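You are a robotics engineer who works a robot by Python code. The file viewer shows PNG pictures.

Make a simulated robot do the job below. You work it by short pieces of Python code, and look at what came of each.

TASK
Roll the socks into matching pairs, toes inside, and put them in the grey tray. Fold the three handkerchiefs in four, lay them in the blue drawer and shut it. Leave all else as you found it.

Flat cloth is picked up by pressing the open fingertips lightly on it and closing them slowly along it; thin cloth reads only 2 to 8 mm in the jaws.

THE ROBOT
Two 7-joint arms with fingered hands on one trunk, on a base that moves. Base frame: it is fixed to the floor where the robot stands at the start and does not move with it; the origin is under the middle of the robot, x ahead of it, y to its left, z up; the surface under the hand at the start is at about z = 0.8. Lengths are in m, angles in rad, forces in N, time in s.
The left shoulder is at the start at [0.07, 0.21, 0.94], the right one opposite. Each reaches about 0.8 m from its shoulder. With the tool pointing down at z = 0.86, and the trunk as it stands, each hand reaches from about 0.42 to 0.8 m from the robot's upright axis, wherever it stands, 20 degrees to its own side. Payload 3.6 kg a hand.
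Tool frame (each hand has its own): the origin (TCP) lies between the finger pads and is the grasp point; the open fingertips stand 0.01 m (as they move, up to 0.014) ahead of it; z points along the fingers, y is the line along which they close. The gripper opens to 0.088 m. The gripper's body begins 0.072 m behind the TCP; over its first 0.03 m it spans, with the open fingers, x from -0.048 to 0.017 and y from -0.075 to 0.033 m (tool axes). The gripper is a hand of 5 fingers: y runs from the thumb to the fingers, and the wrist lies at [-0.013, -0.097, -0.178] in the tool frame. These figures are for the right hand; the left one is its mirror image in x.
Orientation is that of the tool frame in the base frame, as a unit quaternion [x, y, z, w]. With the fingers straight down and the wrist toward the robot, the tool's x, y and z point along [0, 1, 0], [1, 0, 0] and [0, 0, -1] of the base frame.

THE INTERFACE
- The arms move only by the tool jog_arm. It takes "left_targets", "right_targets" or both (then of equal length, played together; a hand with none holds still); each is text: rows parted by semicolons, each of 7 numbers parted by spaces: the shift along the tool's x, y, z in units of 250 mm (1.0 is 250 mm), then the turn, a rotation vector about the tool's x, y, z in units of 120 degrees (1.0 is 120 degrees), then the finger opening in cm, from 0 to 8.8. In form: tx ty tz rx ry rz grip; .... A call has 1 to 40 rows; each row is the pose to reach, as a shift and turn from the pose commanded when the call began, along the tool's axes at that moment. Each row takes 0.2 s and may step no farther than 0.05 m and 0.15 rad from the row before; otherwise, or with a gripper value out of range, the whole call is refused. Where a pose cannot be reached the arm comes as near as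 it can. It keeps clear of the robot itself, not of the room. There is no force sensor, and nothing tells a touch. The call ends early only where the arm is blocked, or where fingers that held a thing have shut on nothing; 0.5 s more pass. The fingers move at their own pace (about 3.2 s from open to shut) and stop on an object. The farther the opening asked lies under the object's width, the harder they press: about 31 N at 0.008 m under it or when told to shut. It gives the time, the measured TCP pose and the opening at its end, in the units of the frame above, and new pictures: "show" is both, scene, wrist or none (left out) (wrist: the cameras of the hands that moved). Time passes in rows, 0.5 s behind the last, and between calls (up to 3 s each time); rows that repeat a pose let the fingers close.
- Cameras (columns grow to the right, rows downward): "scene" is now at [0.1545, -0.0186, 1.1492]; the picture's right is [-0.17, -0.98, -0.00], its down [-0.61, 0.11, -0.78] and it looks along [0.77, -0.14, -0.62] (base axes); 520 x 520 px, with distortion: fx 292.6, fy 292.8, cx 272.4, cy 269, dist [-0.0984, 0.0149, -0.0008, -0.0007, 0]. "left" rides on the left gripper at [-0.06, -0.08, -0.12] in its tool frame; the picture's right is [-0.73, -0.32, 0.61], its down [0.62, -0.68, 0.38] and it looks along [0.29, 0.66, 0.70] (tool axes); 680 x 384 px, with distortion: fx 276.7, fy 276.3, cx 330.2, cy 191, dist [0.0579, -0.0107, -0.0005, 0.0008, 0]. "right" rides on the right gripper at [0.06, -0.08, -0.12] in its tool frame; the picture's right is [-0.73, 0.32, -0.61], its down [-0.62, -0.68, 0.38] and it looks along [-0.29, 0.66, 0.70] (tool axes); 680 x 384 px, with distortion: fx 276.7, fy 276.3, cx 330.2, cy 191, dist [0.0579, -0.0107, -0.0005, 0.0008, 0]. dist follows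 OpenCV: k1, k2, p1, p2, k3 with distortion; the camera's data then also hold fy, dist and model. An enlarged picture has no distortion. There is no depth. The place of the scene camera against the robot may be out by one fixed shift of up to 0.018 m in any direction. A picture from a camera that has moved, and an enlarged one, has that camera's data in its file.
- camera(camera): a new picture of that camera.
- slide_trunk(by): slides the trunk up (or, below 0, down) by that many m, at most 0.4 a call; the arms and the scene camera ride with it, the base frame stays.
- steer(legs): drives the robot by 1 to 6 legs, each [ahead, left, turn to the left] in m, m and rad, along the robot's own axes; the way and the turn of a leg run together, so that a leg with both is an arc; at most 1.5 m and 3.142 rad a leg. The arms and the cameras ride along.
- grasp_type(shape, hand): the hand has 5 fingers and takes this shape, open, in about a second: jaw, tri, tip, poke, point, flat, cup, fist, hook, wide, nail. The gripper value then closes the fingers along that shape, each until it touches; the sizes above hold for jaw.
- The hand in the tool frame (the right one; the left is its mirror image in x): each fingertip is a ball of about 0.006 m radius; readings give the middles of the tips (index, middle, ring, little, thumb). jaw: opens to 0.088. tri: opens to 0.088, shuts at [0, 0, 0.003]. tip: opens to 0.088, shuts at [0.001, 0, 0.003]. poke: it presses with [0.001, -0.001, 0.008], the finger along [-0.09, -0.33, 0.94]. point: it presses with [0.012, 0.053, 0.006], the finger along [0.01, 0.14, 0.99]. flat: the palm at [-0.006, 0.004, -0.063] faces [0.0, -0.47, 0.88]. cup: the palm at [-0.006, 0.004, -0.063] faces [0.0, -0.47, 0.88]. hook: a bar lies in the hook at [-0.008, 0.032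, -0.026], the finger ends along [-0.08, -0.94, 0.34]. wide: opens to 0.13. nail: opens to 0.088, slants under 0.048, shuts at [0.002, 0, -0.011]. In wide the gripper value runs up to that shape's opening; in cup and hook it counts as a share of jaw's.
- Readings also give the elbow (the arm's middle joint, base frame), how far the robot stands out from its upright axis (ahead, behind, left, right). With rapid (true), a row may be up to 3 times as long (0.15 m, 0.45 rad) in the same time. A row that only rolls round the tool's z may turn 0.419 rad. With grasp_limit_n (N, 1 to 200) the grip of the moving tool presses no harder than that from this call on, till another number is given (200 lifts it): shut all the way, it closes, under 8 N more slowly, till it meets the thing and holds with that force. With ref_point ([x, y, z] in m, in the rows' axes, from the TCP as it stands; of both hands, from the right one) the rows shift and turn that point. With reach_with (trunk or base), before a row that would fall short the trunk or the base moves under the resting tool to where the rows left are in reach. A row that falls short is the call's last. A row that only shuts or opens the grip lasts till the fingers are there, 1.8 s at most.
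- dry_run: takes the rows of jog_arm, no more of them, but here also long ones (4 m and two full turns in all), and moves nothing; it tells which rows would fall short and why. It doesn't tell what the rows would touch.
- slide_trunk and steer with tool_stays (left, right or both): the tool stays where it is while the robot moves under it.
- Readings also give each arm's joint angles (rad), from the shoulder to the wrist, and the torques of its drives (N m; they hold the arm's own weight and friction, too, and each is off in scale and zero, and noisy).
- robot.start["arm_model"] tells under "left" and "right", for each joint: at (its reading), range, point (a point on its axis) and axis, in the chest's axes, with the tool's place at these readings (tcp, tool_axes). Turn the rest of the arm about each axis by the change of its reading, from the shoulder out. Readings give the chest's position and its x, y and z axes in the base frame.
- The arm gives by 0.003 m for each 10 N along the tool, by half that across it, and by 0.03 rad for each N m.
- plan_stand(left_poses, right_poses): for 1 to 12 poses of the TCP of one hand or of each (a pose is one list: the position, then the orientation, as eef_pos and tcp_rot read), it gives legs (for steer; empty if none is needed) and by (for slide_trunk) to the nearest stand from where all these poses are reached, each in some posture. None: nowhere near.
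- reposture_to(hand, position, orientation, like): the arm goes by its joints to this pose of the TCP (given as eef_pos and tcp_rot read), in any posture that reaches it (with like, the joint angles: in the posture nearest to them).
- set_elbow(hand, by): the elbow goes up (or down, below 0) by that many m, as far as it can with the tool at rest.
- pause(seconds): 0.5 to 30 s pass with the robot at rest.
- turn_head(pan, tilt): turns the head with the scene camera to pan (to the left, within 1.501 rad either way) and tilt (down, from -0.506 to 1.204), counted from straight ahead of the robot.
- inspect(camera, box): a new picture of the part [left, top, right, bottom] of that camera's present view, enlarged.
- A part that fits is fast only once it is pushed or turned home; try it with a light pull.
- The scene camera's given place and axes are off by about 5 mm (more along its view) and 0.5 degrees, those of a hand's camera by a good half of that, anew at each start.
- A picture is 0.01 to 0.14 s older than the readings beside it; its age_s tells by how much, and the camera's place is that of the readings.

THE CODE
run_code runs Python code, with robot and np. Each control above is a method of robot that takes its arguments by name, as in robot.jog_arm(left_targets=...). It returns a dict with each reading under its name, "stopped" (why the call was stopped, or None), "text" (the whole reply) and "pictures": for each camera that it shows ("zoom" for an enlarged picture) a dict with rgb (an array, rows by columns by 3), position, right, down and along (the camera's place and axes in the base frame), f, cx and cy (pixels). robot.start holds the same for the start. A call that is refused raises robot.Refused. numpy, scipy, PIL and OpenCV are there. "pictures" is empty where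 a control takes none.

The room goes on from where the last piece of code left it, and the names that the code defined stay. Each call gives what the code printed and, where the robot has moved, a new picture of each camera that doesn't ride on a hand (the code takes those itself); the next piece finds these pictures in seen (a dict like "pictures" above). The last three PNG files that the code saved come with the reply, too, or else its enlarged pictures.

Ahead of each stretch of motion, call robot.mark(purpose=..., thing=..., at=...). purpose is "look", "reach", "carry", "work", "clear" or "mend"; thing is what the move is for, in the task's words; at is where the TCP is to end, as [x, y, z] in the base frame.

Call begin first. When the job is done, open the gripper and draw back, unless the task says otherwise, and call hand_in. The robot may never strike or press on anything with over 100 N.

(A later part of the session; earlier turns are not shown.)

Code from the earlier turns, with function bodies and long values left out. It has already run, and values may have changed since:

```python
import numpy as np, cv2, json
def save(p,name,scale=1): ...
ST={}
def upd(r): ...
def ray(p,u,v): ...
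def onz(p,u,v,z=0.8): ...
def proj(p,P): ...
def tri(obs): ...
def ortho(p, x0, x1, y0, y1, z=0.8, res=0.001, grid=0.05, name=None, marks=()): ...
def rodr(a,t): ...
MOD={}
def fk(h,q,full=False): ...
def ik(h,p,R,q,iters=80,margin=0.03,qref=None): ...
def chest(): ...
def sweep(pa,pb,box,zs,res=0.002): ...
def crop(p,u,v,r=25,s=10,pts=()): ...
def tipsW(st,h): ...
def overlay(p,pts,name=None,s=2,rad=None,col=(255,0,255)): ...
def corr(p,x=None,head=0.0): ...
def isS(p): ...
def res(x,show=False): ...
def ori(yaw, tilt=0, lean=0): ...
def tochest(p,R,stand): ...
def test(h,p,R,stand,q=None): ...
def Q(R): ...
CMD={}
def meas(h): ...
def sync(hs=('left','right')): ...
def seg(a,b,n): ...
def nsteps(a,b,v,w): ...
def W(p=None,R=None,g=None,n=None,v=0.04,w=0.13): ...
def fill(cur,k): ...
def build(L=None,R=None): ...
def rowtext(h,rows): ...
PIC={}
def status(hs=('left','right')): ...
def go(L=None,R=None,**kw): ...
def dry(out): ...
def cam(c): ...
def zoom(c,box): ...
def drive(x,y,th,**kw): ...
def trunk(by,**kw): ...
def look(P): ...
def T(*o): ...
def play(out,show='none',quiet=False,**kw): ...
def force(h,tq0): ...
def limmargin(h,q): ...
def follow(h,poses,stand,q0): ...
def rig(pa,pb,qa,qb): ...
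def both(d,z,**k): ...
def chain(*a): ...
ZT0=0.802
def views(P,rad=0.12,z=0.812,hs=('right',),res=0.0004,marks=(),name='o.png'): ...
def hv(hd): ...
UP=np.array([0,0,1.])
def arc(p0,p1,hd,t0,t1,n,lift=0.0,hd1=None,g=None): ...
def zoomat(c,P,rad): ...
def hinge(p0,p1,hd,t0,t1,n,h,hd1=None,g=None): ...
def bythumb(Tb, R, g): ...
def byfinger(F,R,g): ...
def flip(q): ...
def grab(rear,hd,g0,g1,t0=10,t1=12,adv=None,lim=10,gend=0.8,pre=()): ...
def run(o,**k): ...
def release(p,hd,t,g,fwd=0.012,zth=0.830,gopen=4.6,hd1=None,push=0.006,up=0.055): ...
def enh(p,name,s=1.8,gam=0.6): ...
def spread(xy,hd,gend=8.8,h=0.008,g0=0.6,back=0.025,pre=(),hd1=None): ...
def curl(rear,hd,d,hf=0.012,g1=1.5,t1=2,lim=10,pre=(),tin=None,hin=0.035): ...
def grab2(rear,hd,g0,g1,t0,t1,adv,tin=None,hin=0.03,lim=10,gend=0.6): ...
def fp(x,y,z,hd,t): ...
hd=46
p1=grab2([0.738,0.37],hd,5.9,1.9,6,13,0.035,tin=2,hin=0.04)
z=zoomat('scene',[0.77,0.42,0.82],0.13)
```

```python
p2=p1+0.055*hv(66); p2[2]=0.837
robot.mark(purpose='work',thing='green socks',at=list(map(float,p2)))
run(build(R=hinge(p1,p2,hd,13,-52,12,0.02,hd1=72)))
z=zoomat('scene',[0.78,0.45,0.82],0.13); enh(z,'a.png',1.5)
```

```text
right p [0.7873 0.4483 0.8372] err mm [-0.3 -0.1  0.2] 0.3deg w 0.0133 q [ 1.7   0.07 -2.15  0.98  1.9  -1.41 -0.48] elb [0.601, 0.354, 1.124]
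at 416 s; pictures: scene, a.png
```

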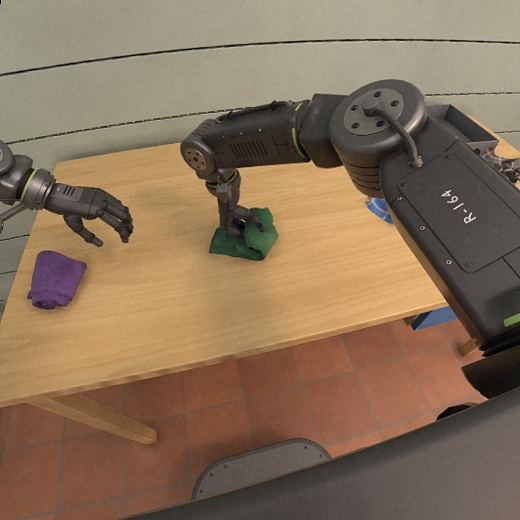

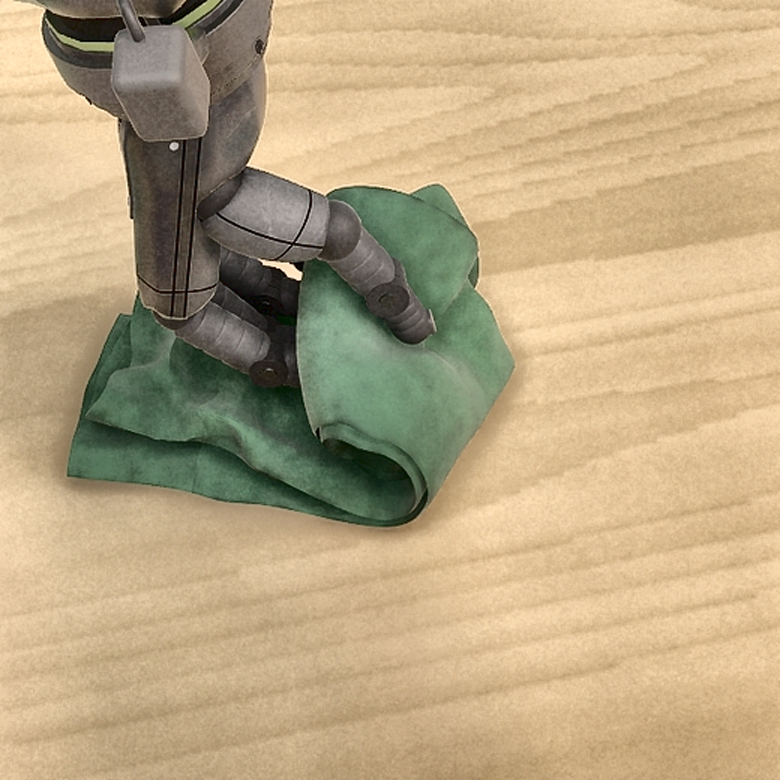

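```python
robot.mark(purpose='clear',thing='green socks',at=[0.79,0.46,0.88])
run(build(R=release(p2,72,-52,1.3,fwd=0.010,zth=0.828,gopen=3.8,push=0.002)),show='wrist')
ps=views(np.array([0.79,0.47,0.82]),0.12,0.82)
enh(ps[0],'a.png',1.5)
```

```text
right p [0.7922 0.464  0.8824] err mm [-0.9 -1.5  0.1] 0.4deg w 0.0488 q [ 1.61  0.7  -1.77  1.52  2.07 -0.78 -0.72] elb [0.539, 0.177, 1.104]
at 419 s; pictures: scene, o.png, a.png
```

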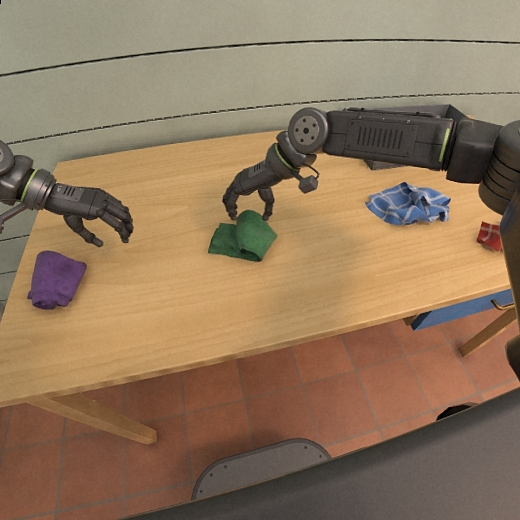

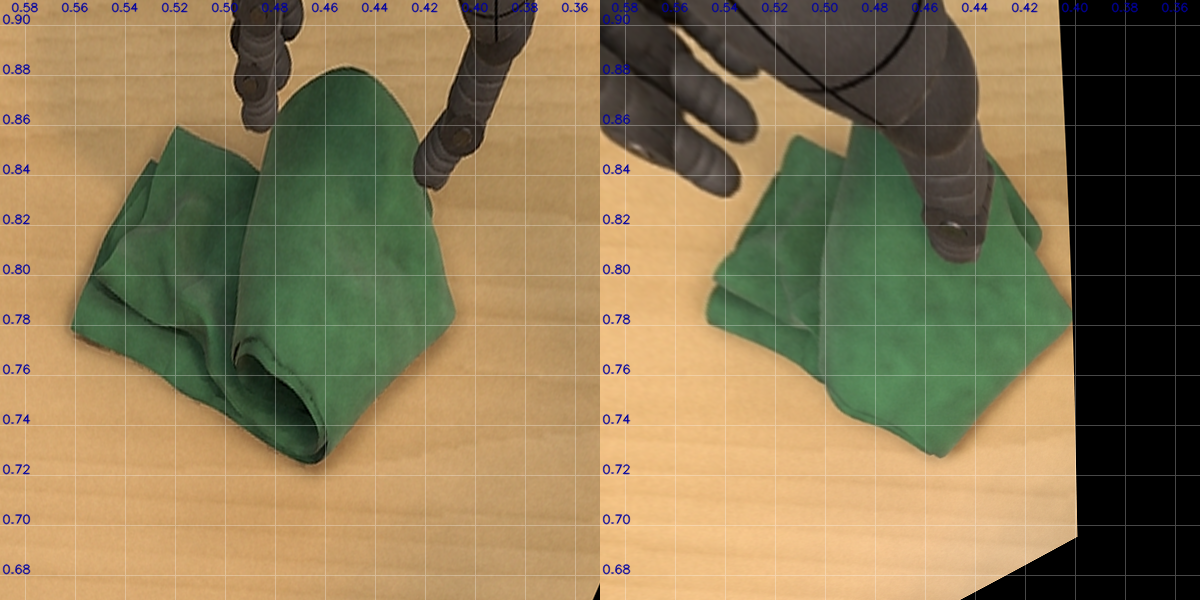

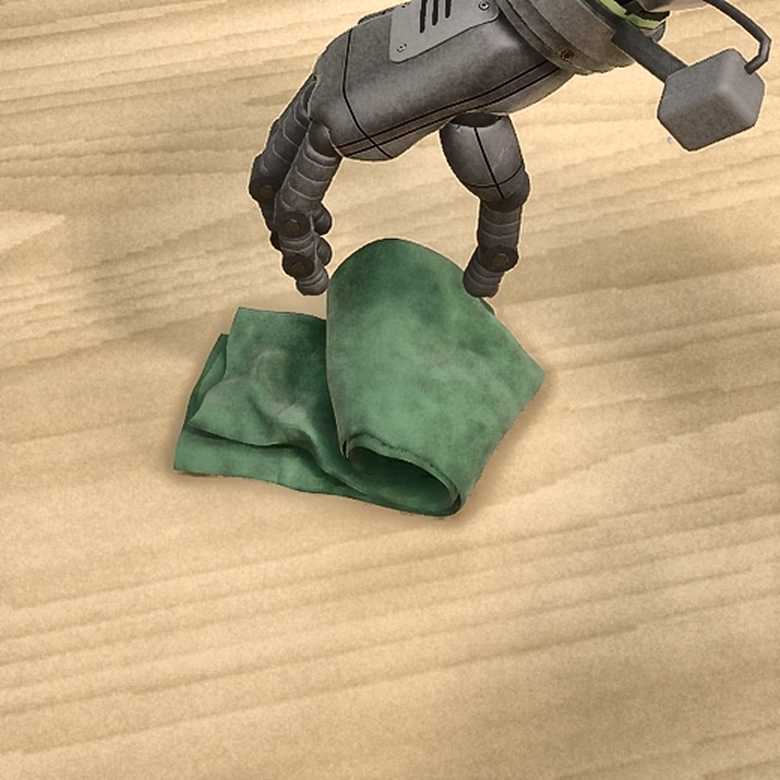

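```python
hd=66
u=hv(hd); rear=[0.775,0.414]; g0,g1,adv=7.8,2.2,0.047
Tb=np.array([rear[0],rear[1],ZT0])-0.011*u+0.0055*UP
p0=bythumb(Tb,ori(hd,6),g0); p1=bythumb(Tb+adv*u,ori(hd,13),g1)
p2=p1+0.056*hv(66); p2[2]=0.839
print(p0,p1,p2)
o=build(R=[W(p0+0.04*UP,ori(hd+4,2),g0,n=3),W(p0,ori(hd,6),v=0.012),W(p1,ori(hd,13),g1,n=10)]+hinge(p1,p2,hd,13,-46,12,0.02,hd1=68)+release(p2,68,-46,1.4,fwd=0.010,zth=0.832,gopen=3.8,push=0.002))
dry(o);
```

```text
[0.7888 0.4451 0.8142] [0.7964 0.4621 0.8134] [0.8192 0.5132 0.839 ]
every row is in reach
right fingertips at the last pose, as now bent (base frame): [[0.831, 0.558, 0.886], [0.845, 0.554, 0.886], [0.859, 0.548, 0.889], [0.87, 0.544, 0.899], [0.813, 0.5, 0.881]]
at 420 s; pictures: scene
```

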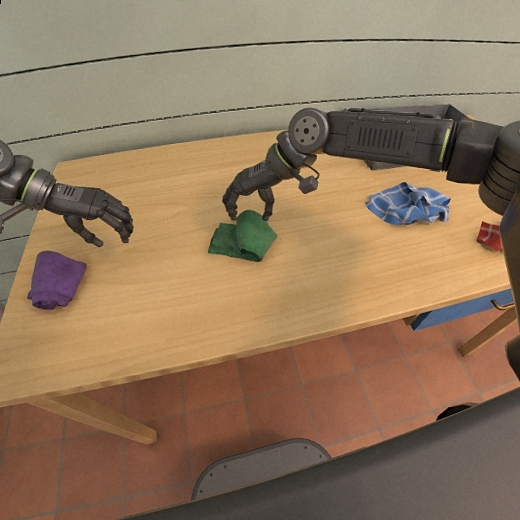

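```python
robot.mark(purpose='reach',thing='green socks',at=list(map(float,p1)))
p1=grab2(rear,hd,g0,g1,6,13,adv,tin=2,hin=0.045)
z=zoomat('scene',[0.79,0.47,0.82],0.13); enh(z,'a.png',1.5); enh(PIC['right'],'b.png',1.5)
```

```text
right p [0.7957 0.4605 0.8157] err mm [-0.7 -1.6  2.3] 0.2deg w 0.0229 q [ 1.4   0.75 -1.73  1.51  2.09 -0.54 -0.83] elb [0.525, 0.165, 1.053]
at 425 s; pictures: scene, a.png, b.png
```

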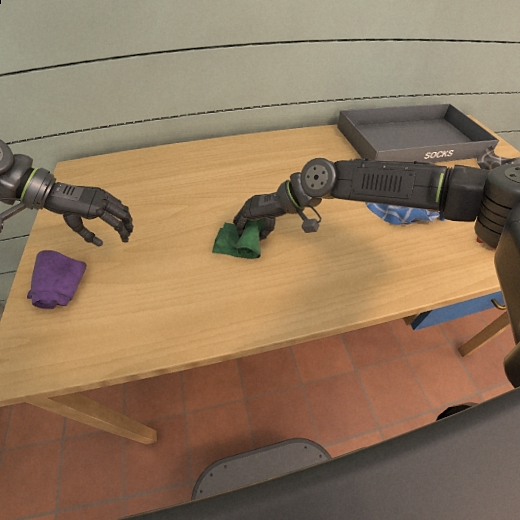

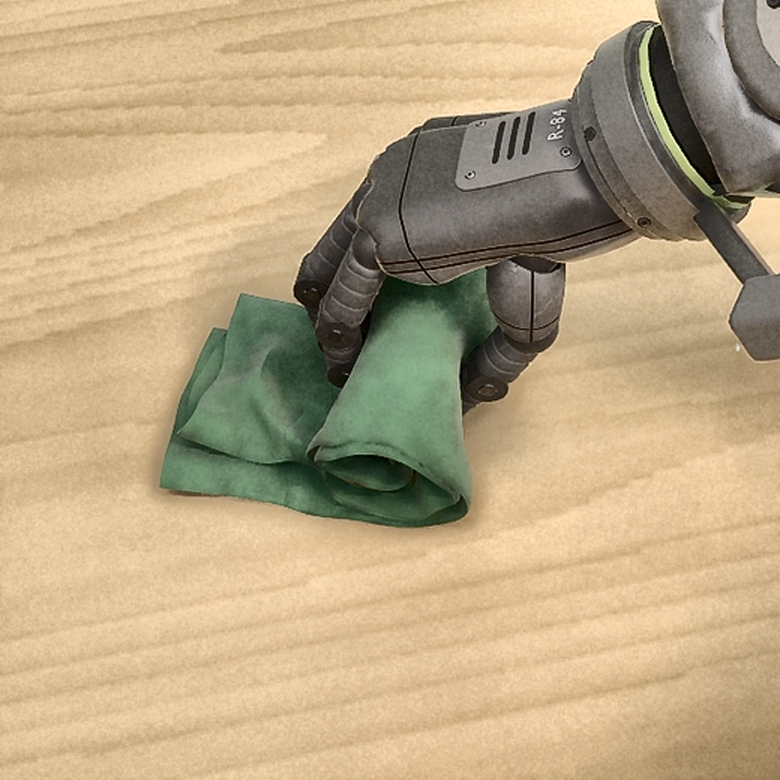

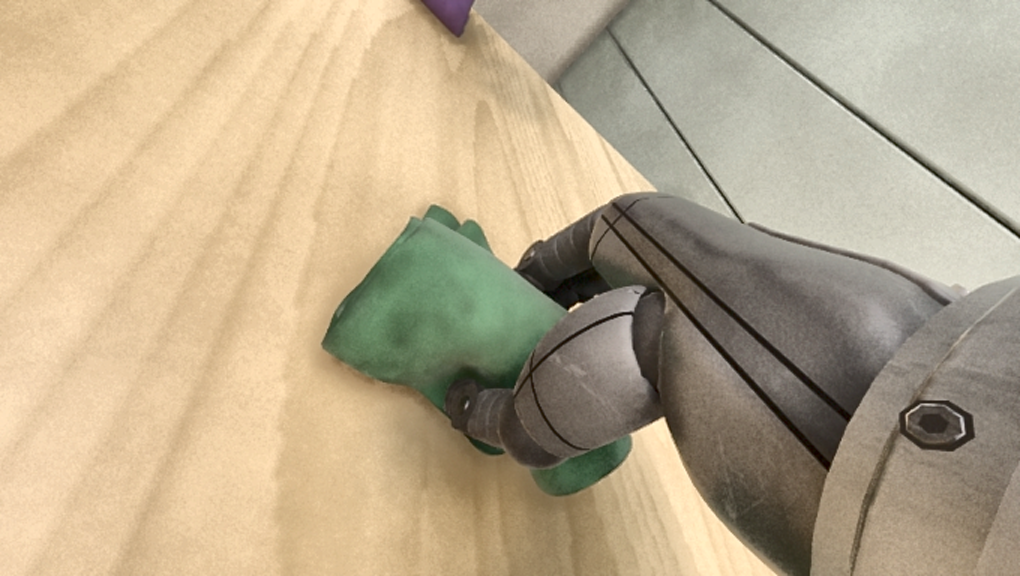

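```python
robot.mark(purpose='work',thing='green socks',at=list(map(float,p2)))
run(build(R=hinge(p1,p2,hd,13,-48,12,0.02,hd1=68)))
z=zoomat('scene',[0.81,0.50,0.82],0.13); enh(z,'a.png',1.5)
```

```text
right p [0.8175 0.5121 0.8385] err mm [-1.7 -1.1 -0.5] 0.4deg w 0.0192 q [ 1.65 -0.27 -2.55  0.46  2.42 -1.4  -0.67] elb [0.59, 0.449, 1.099]
at 428 s; pictures: scene, a.png
```

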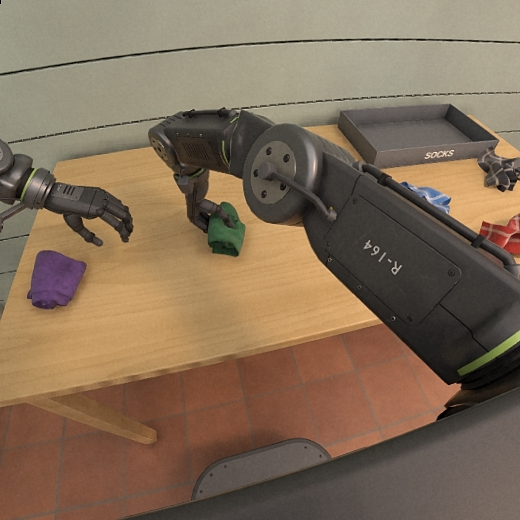

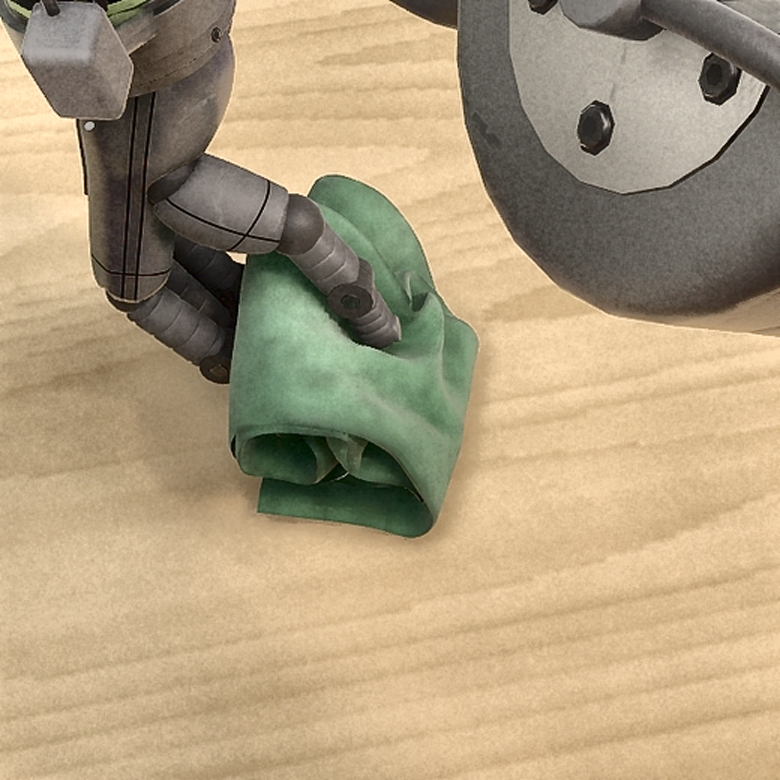

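```python
robot.mark(purpose='clear',thing='green socks',at=[0.82,0.52,0.88])
run(build(R=release(p2,68,-48,1.9,fwd=0.006,zth=0.835,gopen=4.2,push=0.000)),show='wrist')
ps=views(np.array([0.82,0.52,0.82]),0.12,0.82)
enh(ps[0],'a.png',1.5)
```

```text
right p [0.8228 0.5229 0.8894] err mm [-0.6 -0.9  0.3] 0.2deg w 0.0544 q [ 1.67  0.5  -1.87  1.38  2.11 -0.69 -0.61] elb [0.57, 0.228, 1.12]
at 431 s; pictures: scene, o.png, a.png
```

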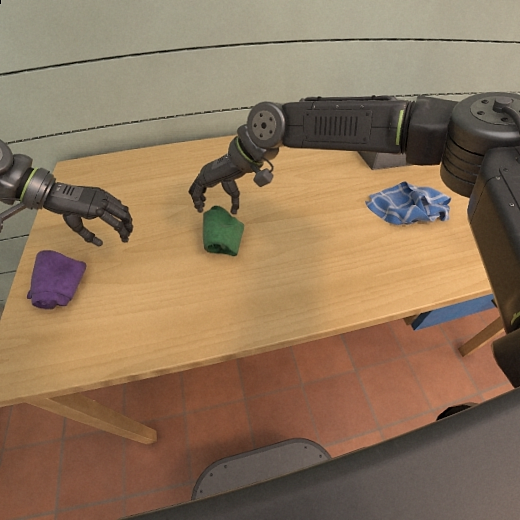

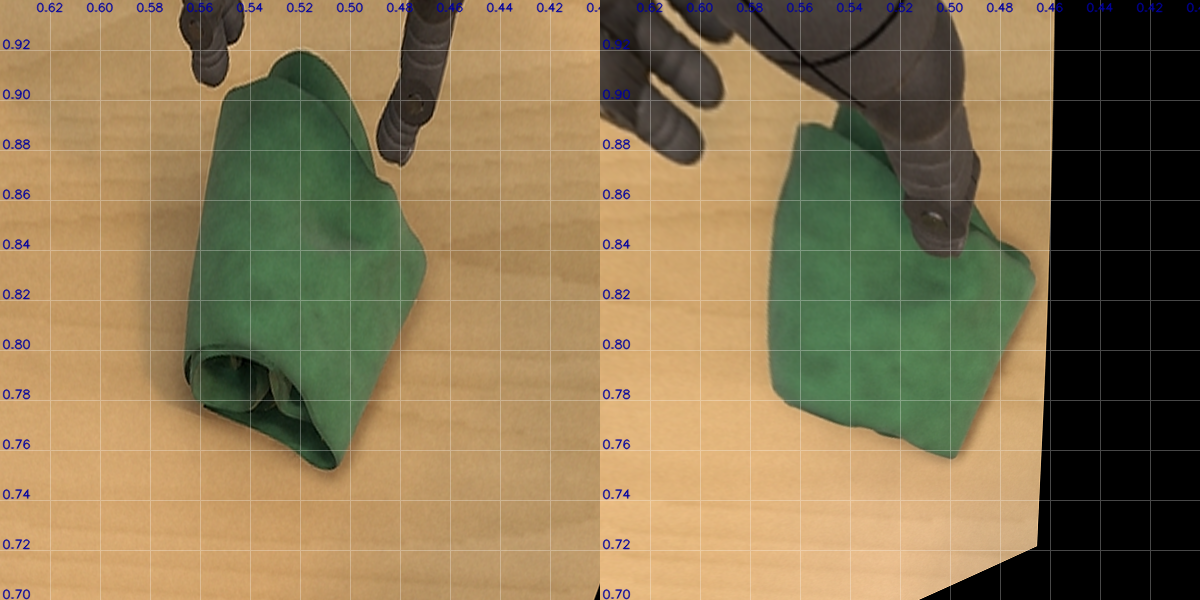

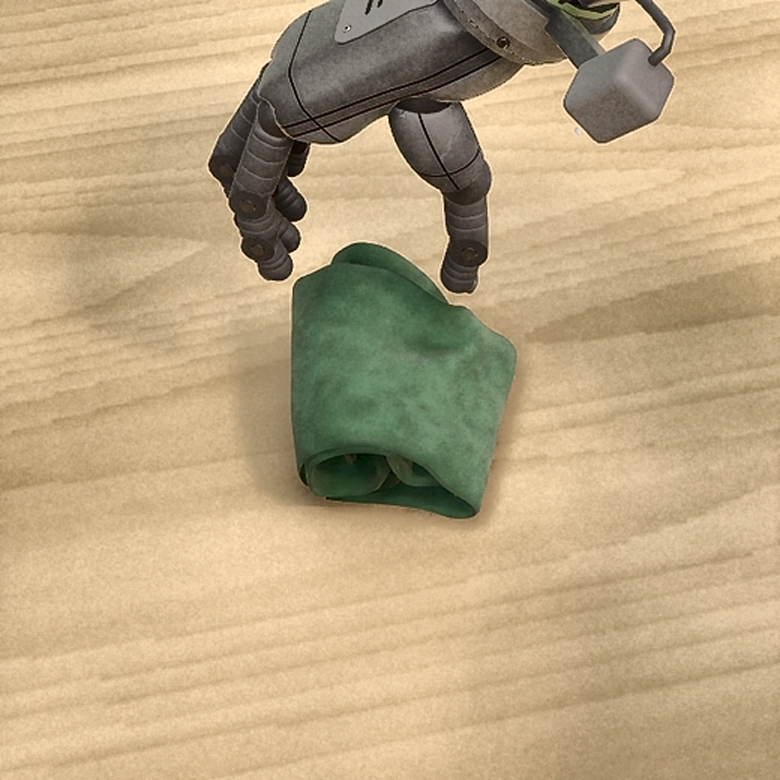

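```python
ps=views(np.array([0.80,0.86,0.82]),0.12,0.82,hs=('left',))
enh(ps[0],'a.png',1.5); enh(ps[1],'b.png',1.5)
print(ST['chest position'],ST['robot x, y, heading'])
```

```text
[0.2373, 0.5777, 1.0994] [0.2348, 0.5817, -0.046]
at 431 s; pictures: o.png, a.png, b.png
```

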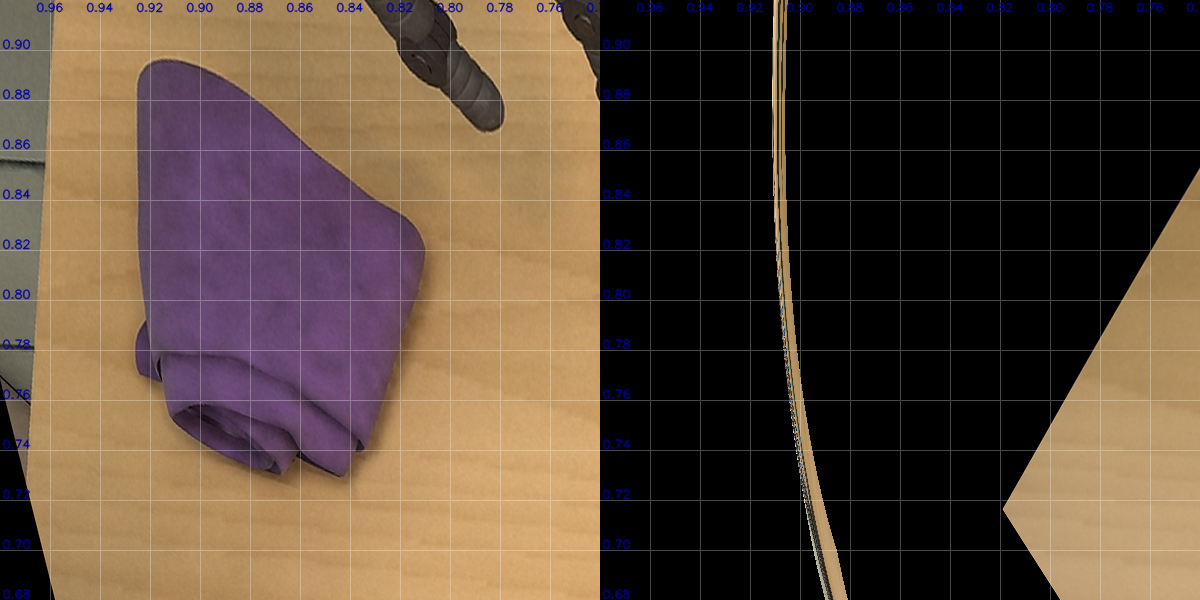

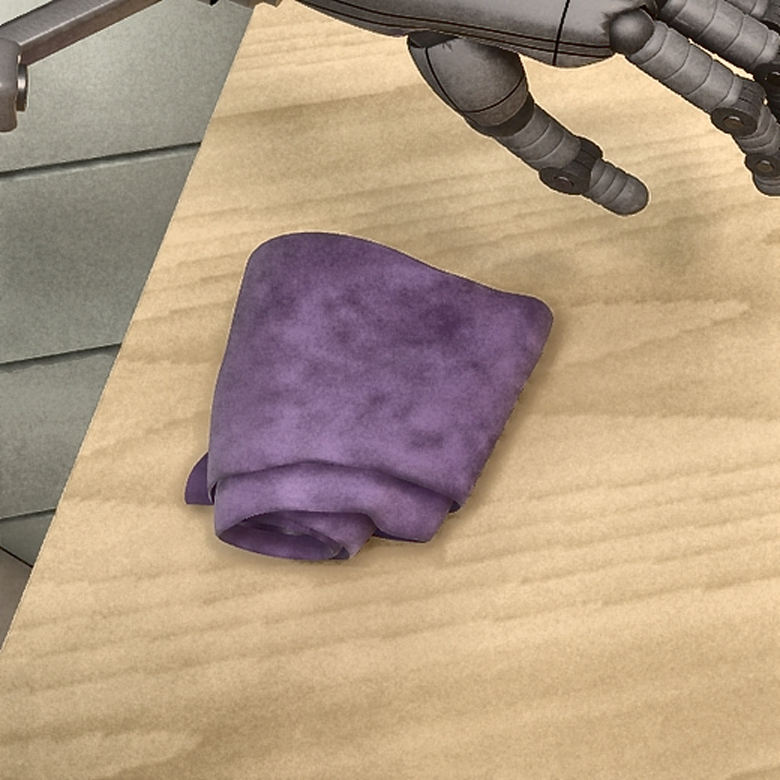

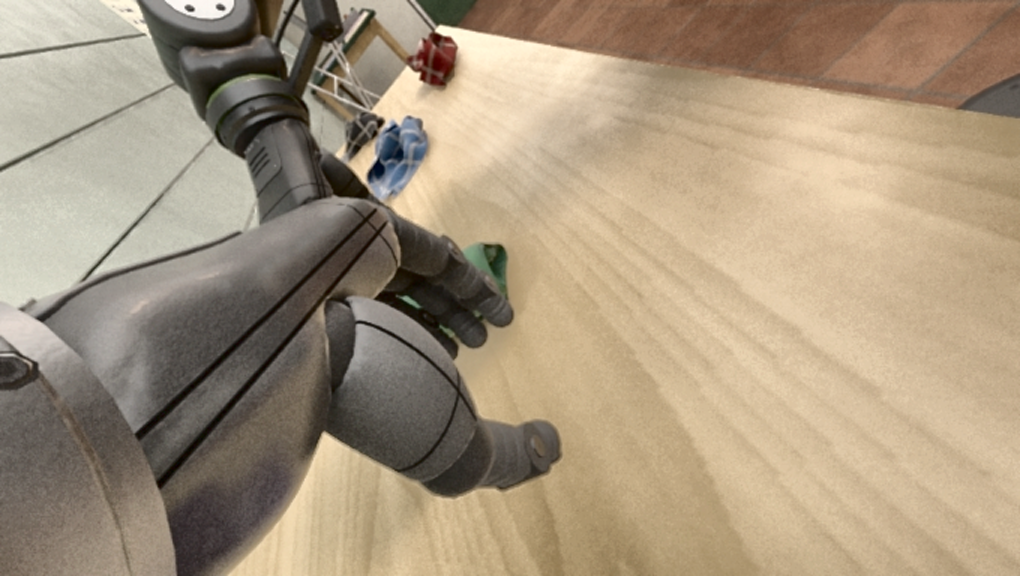

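```python
print(MOD['right']['rng'].round(2)); print(MOD['left']['rng'].round(2))
for cz in (1.10,1.02):
  for bx in (0.25,0.28):
    for yaw,tilt in ((5,10),(5,20),(25,15)):
        st=(bx,-0.07,-0.046,cz)
        out=[]
        for h,P,s,y0 in (('right',[1.05,-0.22,0.82],1,72),('left',[1.05,-0.04,0.82],-1,-102)):
            P0=np.array([bx+0.58,-0.07+(-0.06 if s>0 else 0.28),0.95]); P1=np.array(P)+0.13*UP
            poses=[(P0+(P1-P0)*a,ori(y0+(s*yaw-3-y0)*a,5+(tilt-5)*a)) for a in np.linspace(0,1,15)]+[(np.array(P)+0.13*UP*(1-a),ori(s*yaw-3,tilt)) for a in np.linspace(0,1,4)]
            Qs,E=follow(h,poses,st,ST[h+'_joint angles'])
            out.append((h[0],round(E.max()*1000,1),round(E[-1]*1000,1),Qs[-1].round(2).tolist()))
        print(cz,bx,yaw,tilt,out)
for k in ST:
    if 'stands' in k: print(k,ST[k])
```

```text
[[-1.15  2.97]
 [-0.4   2.57]
 [-2.57  2.57]
 [ 0.03  2.51]
 [-2.86  2.86]
 [-1.41  1.41]
 [-3.    3.  ]]
[[-1.15  2.97]
 [-0.4   2.57]
 [-2.57  2.57]
 [ 0.03  2.51]
 [-2.86  2.86]
 [-1.41  1.41]
 [-3.    3.  ]]
1.1 0.25 5 10 [('r', np.float64(50.1), np.float64(50.1), [1.36, -0.04, -1.94, 0.13, 1.8, -0.52, 0.18]), ('l', np.float64(52.1), np.float64(52.1), [1.41, -0.04, -2.1, 0.31, 1.69, -0.51, 0.48])]
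1.1 0.25 5 20 [('r', np.float64(14.4), np.float64(14.4), [1.4, -0.01, -2.26, 0.28, 1.72, -0.28, 0.55]), ('l', np.float64(21.2), np.float64(14.3), [1.41, -0.09, -2.41, 0.28, 1.71, -0.29, 0.73])]
1.1 0.25 25 15 [('r', np.float64(56.5), np.float64(56.5), [1.28, 0.1, -1.38, 0.33, 1.71, -0.51, -0.46]), ('l', np.float64(40.4), np.float64(40.4), [1.32, 0.07, -1.6, 0.38, 1.77, -0.44, -0.29])]
1.1 0.28 5 10 [('r', np.float64(0.3), np.float64(0.3), [1.45, -0.02, -2.24, 0.27, 1.94, -0.48, 0.33]), ('l', np.float64(21.2), np.float64(0.3), [1.46, -0.12, -2.46, 0.26, 2.09, -0.48, 0.44])]
1.1 0.28 5 20 [('r', np.float64(0.0), np.float64(0.0), [1.59, 0.07, -2.54, 0.71, 1.07, -0.25, 1.5]), ('l', np.float64(60.8), np.float64(0.0), [1.59, -0.01, -2.54, 0.7, 1.07, -0.31, 1.54])]
1.1 0.28 25 15 [('r', np.float64(1.7), np.float64(1.7), [1.36, 0.05, -1.75, 0.19, 2.2, -0.49, -0.61]), ('l', np.float64(21.2), np.float64(0.1), [1.46, -0.01, -2.39, 0.34, 2.76, -0.35, -0.52])]
1.02 0.25 5 10 [('r', np.float64(32.9), np.float64(31.1), [1.54, 0.04, -1.96, 0.33, 1.71, -0.63, 0.33]), ('l', np.float64(45.6), np.float64(30.1), [1.5, -0.15, -2.06, 0.08, 1.9, -0.67, 0.21])]
1.02 0.25 5 20 [('r', np.float64(0.0), np.float64(0.0), [1.61, 0.03, -2.36, 0.45, 1.8, -0.36, 0.6]), ('l', np.float64(45.6), np.float64(0.0), [1.64, -0.07, -2.53, 0.46, 1.87, -0.35, 0.74])]
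1.02 0.25 25 15 [('r', np.float64(28.7), np.float64(27.9), [1.46, 0.15, -1.56, 0.4, 1.8, -0.58, -0.33]), ('l', np.float64(45.6), np.float64(26.5), [1.47, 0.04, -1.68, 0.31, 1.91, -0.57, -0.31])]
1.02 0.28 5 10 [('r', np.float64(0.0), np.float64(0.0), [1.69, 0.09, -2.3, 0.58, 1.86, -0.54, 0.53]), ('l', np.float64(45.6), np.float64(0.0), [1.73, -0.05, -2.53, 0.58, 2.07, -0.5, 0.6])]
1.02 0.28 5 20 [('r', np.float64(0.0), np.float64(0.0), [1.8, 0.12, -2.54, 0.87, 1.29, -0.3, 1.32]), ('l', np.float64(45.6), np.float64(0.0), [1.8, 0.03, -2.54, 0.87, 1.26, -0.36, 1.4])]
1.02 0.28 25 15 [('r', np.float64(0.0), np.float64(0.0), [1.58, 0.22, -1.95, 0.58, 2.08, -0.48, -0.22]), ('l', np.float64(45.6), np.float64(0.0), [1.73, 0.05, -2.52, 0.63, 2.75, -0.33, -0.34])]
stands out [0.64, 0.27, 0.48, 0.41]
at 431 s; pictures: none, as the robot has not moved
```

```python
robot.mark(purpose='reach',thing='rolled socks (green and purple)',at=[0.815,0.525,0.812])
for h in ('right','left'):
    r=upd(robot.grasp_type(shape='wide',hand=h)); print(r['stopped'],ST[h+'_gripper_width'],np.round(ST[h+'_fingertips'],3).tolist())
    CMD[h][2]=13.0
PL=np.array([0.797,0.868,0.812]); PR=np.array([0.814,0.524,0.812])
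o=build(L=[W(PL+0.075*UP,ori(-102,0),11.0),W(PL+0.035*UP,v=0.02)],R=[W(PR+0.075*UP,ori(76,0),11.0),W(PR+0.035*UP,v=0.02)])
run(o,show='wrist')
for h in ('left','right'): print(np.round(tipsW(ST,h),3).tolist())
enh(PIC['left'],'a.png',1.5); enh(PIC['right'],'b.png',1.5)
```

```text
None 0.1288 [[0.005, 0.07, -0.012], [-0.011, 0.069, -0.01], [-0.023, 0.069, -0.013], [-0.038, 0.063, -0.029], [-0.002, -0.07, -0.012]]
None 0.1276 [[-0.005, 0.069, -0.011], [0.01, 0.069, -0.009], [0.022, 0.069, -0.013], [0.038, 0.062, -0.028], [0.001, -0.07, -0.012]]
left p [0.7979 0.8685 0.847 ] err mm [ 0.9  0.5 -0. ] 0.2deg w 0.1095 q [ 1.63  0.84 -1.98  1.03  2.46 -1.35 -1.76] elb [0.545, 0.986, 1.103]
right p [0.8134 0.5235 0.8467] err mm [-0.6 -0.5 -0.3] 0.2deg w 0.1095 q [ 1.59  0.44 -1.86  1.29  2.12 -0.78 -0.78] elb [0.579, 0.246, 1.098]
[[0.781, 0.81, 0.851], [0.795, 0.807, 0.851], [0.808, 0.804, 0.853], [0.821, 0.806, 0.87], [0.811, 0.928, 0.852]]
[[0.822, 0.582, 0.851], [0.838, 0.58, 0.85], [0.85, 0.577, 0.852], [0.863, 0.571, 0.871], [0.799, 0.464, 0.851]]
at 435 s; pictures: scene, a.png, b.png
```

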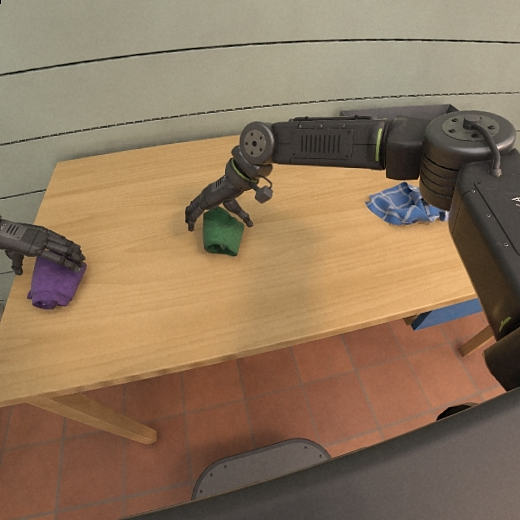

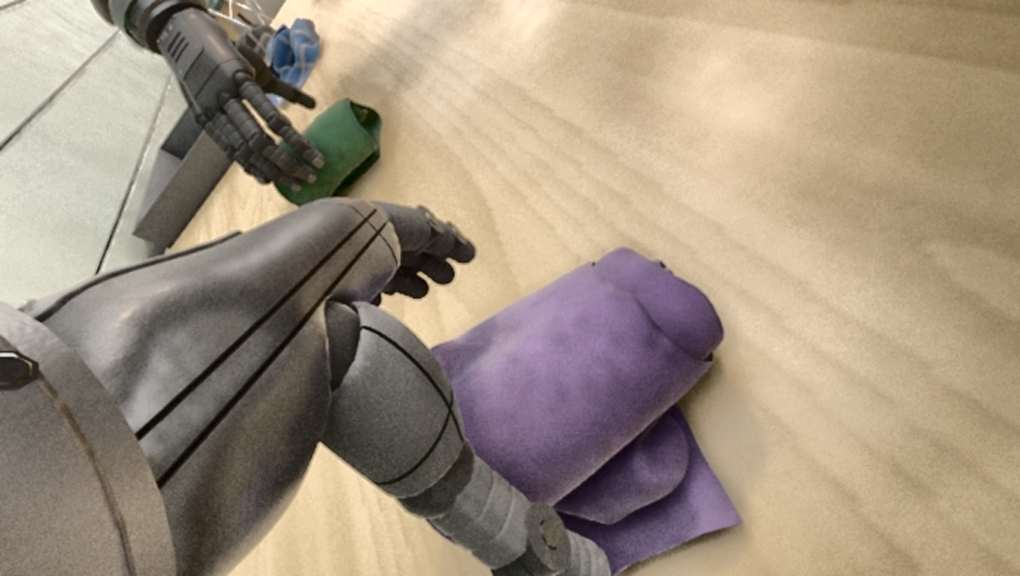

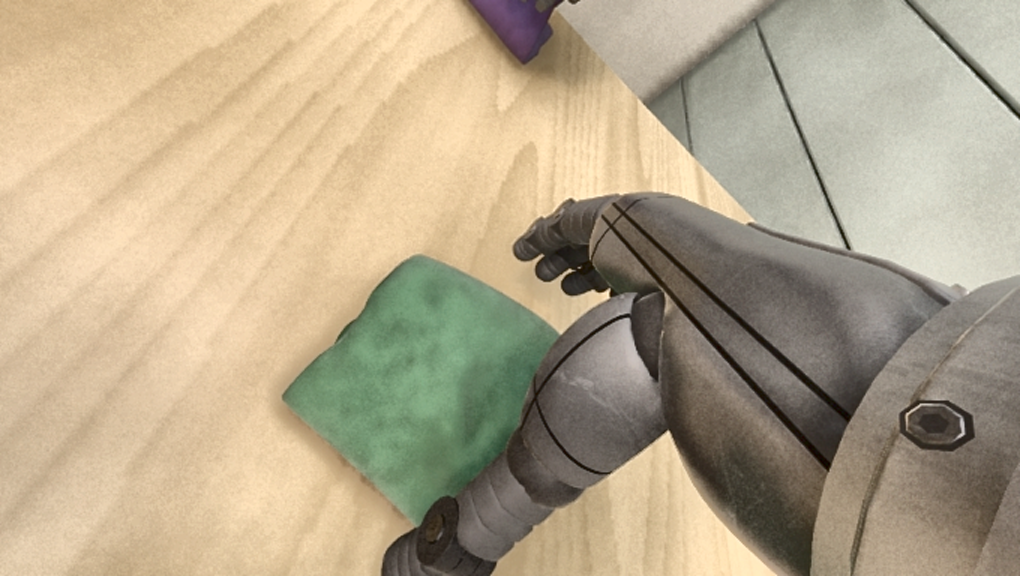

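```python
PL=np.array([0.797,0.868,0.8145]); PR=np.array([0.814,0.524,0.8145])
o=build(L=[W(PL,ori(-102,-5),v=0.012),W(PL,ori(-102,-10),2.6,n=15),W(n=1)],R=[W(PR,ori(76,5),v=0.012),W(PR,ori(76,10),2.6,n=15),W(n=1)])
run(o,show='wrist',grasp_limit_n=8)
for h in ('left','right'): print(np.round(tipsW(ST,h),3).tolist())
enh(PIC['left'],'a.png',1.5); 
z=zoomat('scene',[0.81,0.52,0.82],0.12); z2=zoomat('scene',[0.80,0.86,0.82],0.12)
enh(z,'b.png',1.3); enh(z2,'c.png',1.3)
```

```text
left p [0.7973 0.8679 0.8151] err mm [ 0.3 -0.1  0.6] 0.1deg w 0.0248 q [ 1.64  0.83 -2.03  1.14  2.3  -1.22 -1.66] elb [0.548, 0.983, 1.103]
right p [0.8131 0.523  0.8149] err mm [-0.9 -1.   0.4] 0.2deg w 0.0207 q [ 1.41  0.51 -1.72  1.28  2.17 -0.7  -0.97] elb [0.566, 0.227, 1.052]
[[0.789, 0.854, 0.811], [0.803, 0.852, 0.81], [0.817, 0.851, 0.812], [0.829, 0.844, 0.822], [0.8, 0.885, 0.816]]
[[0.811, 0.537, 0.815], [0.826, 0.535, 0.815], [0.838, 0.527, 0.815], [0.85, 0.522, 0.826], [0.807, 0.506, 0.81]]
at 440 s; pictures: scene, a.png, b.png, c.png
```

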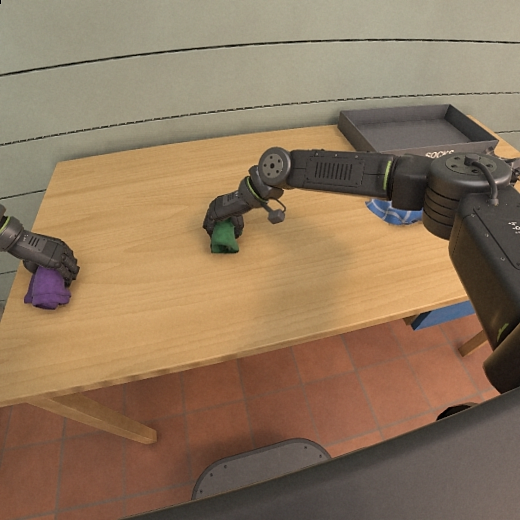

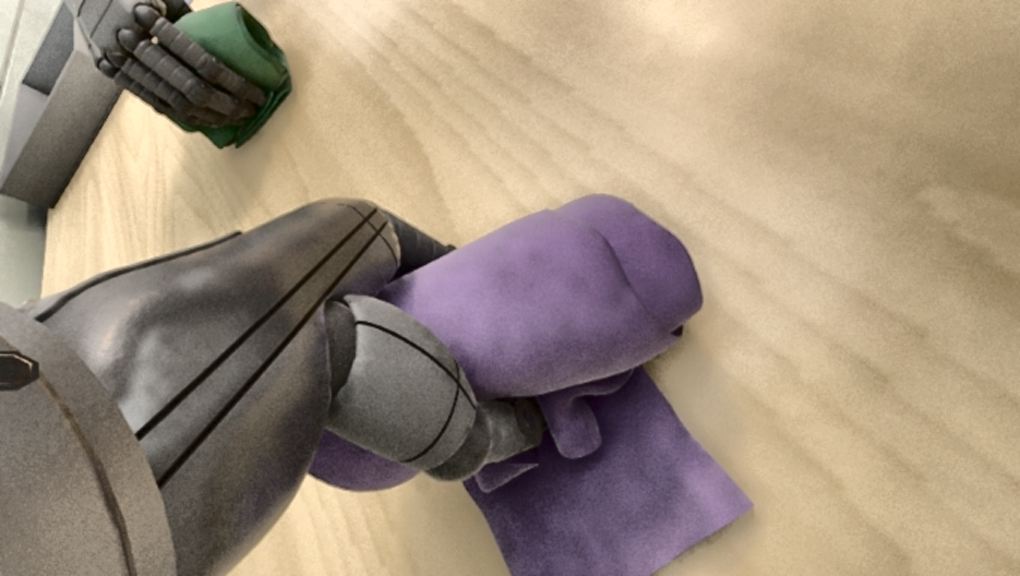

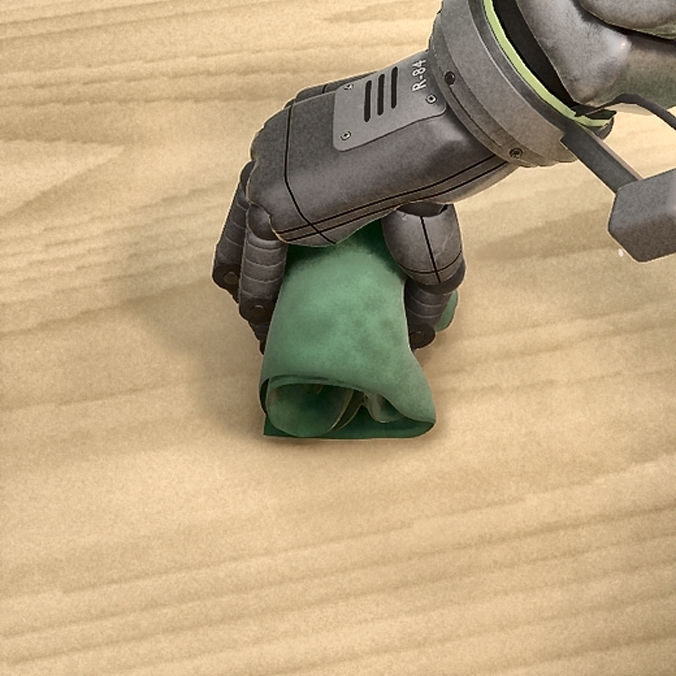

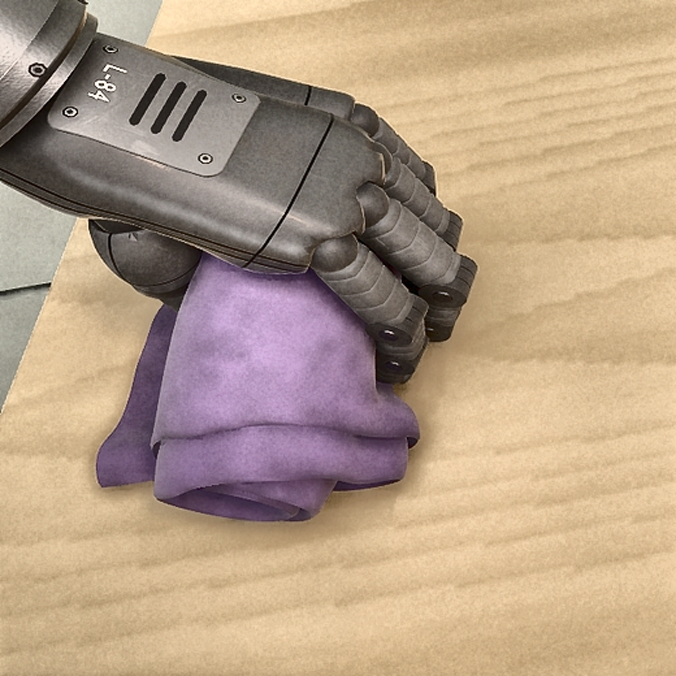

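```python
robot.mark(purpose='carry',thing='rolled socks (green and purple)',at=[0.86,0.42,0.98])
o=build(L=[W(PL+0.03*UP,v=0.012),W(PL+0.09*UP+[0,-0.02,0],ori(-95,-5),v=0.025),W(np.array([0.86,0.70,0.98]),ori(-25,15),v=0.03,w=0.12)],
        R=[W(PR+0.03*UP,v=0.012),W(PR+0.09*UP+[0,-0.01,0],ori(70,10),v=0.025),W(np.array([0.86,0.43,0.98]),ori(15,15),v=0.03,w=0.12)])
run(o,show='wrist')
z=zoomat('scene',[0.86,0.56,0.96],0.25)
enh(z,'a.png',1.5); enh(PIC['left'],'b.png',1.3); enh(PIC['right'],'c.png',1.3)
```

```text
left p [0.8597 0.6997 0.9802] err mm [-0.3 -0.3  0.2] 0.2deg w 0.0111 q [ 2.07  0.78 -2.16  1.77  1.17 -0.55  0.92] elb [0.535, 0.973, 1.199]
right p [0.8596 0.4283 0.9798] err mm [-0.4 -1.7 -0.2] 0.2deg w 0.0185 q [ 2.02  0.68 -2.09  1.73  1.06 -0.67  1.1 ] elb [0.522, 0.18, 1.196]
at 444 s; pictures: scene, a.png, b.png, c.png
```

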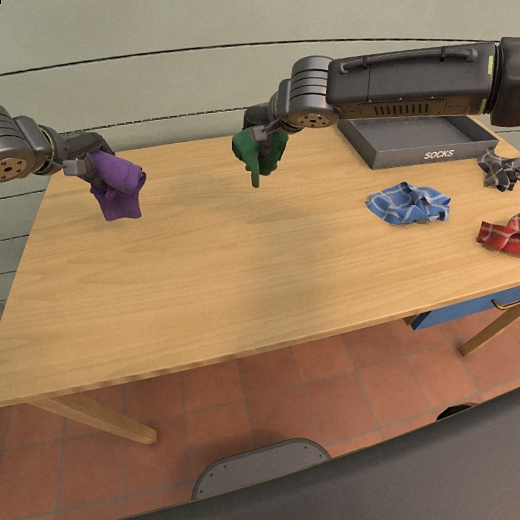

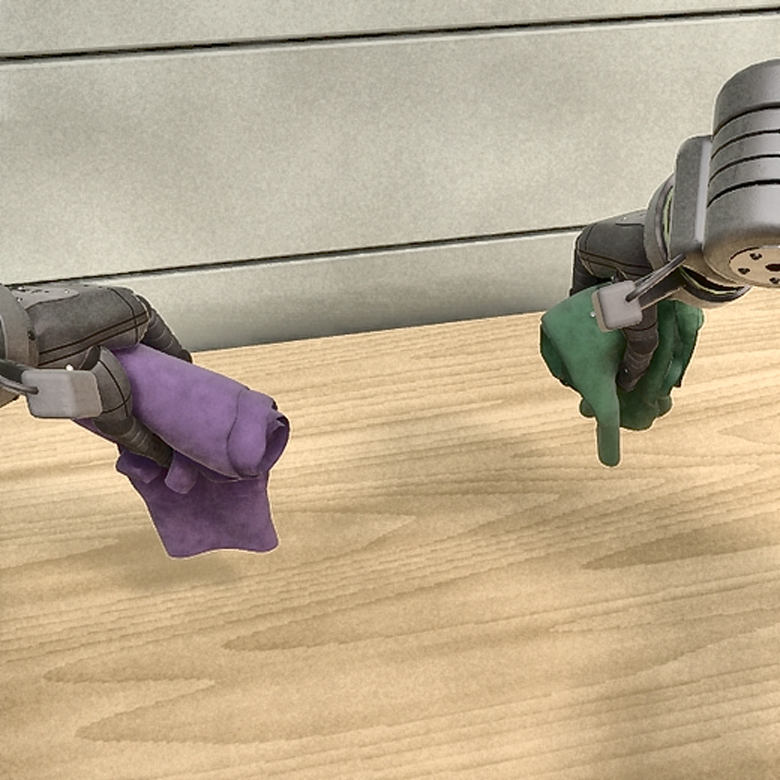

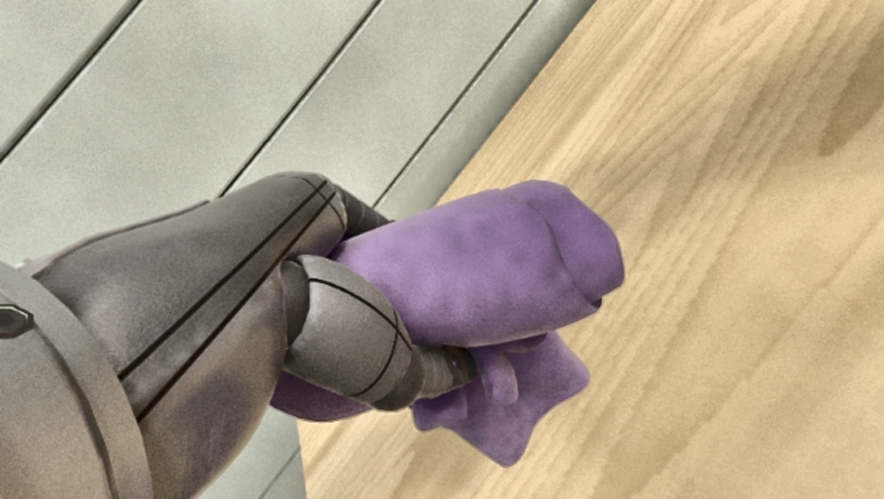

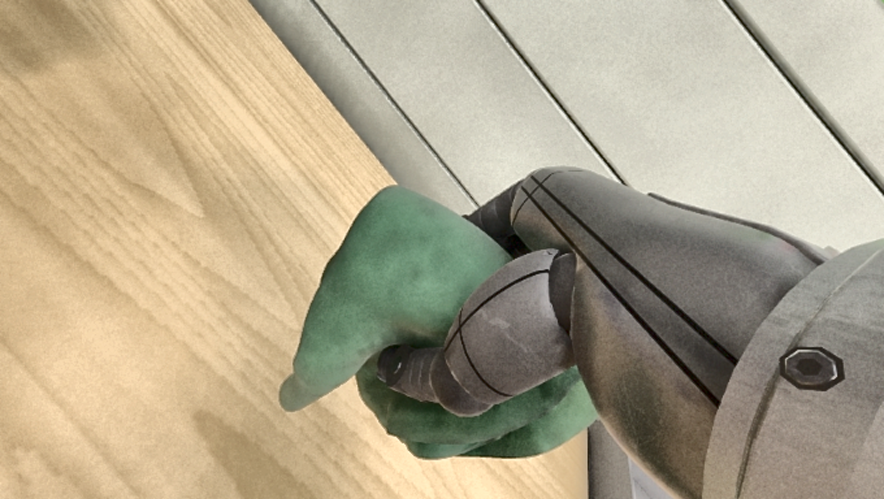

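```python
look([0.75,-0.35,0.80])
pA=cam('scene'); save(pA,'a.png',2)
print(ST['stands out'])
```

```text
[0.67, 0.27, 0.48, 0.46]
at 449 s; pictures: scene, a.png
```

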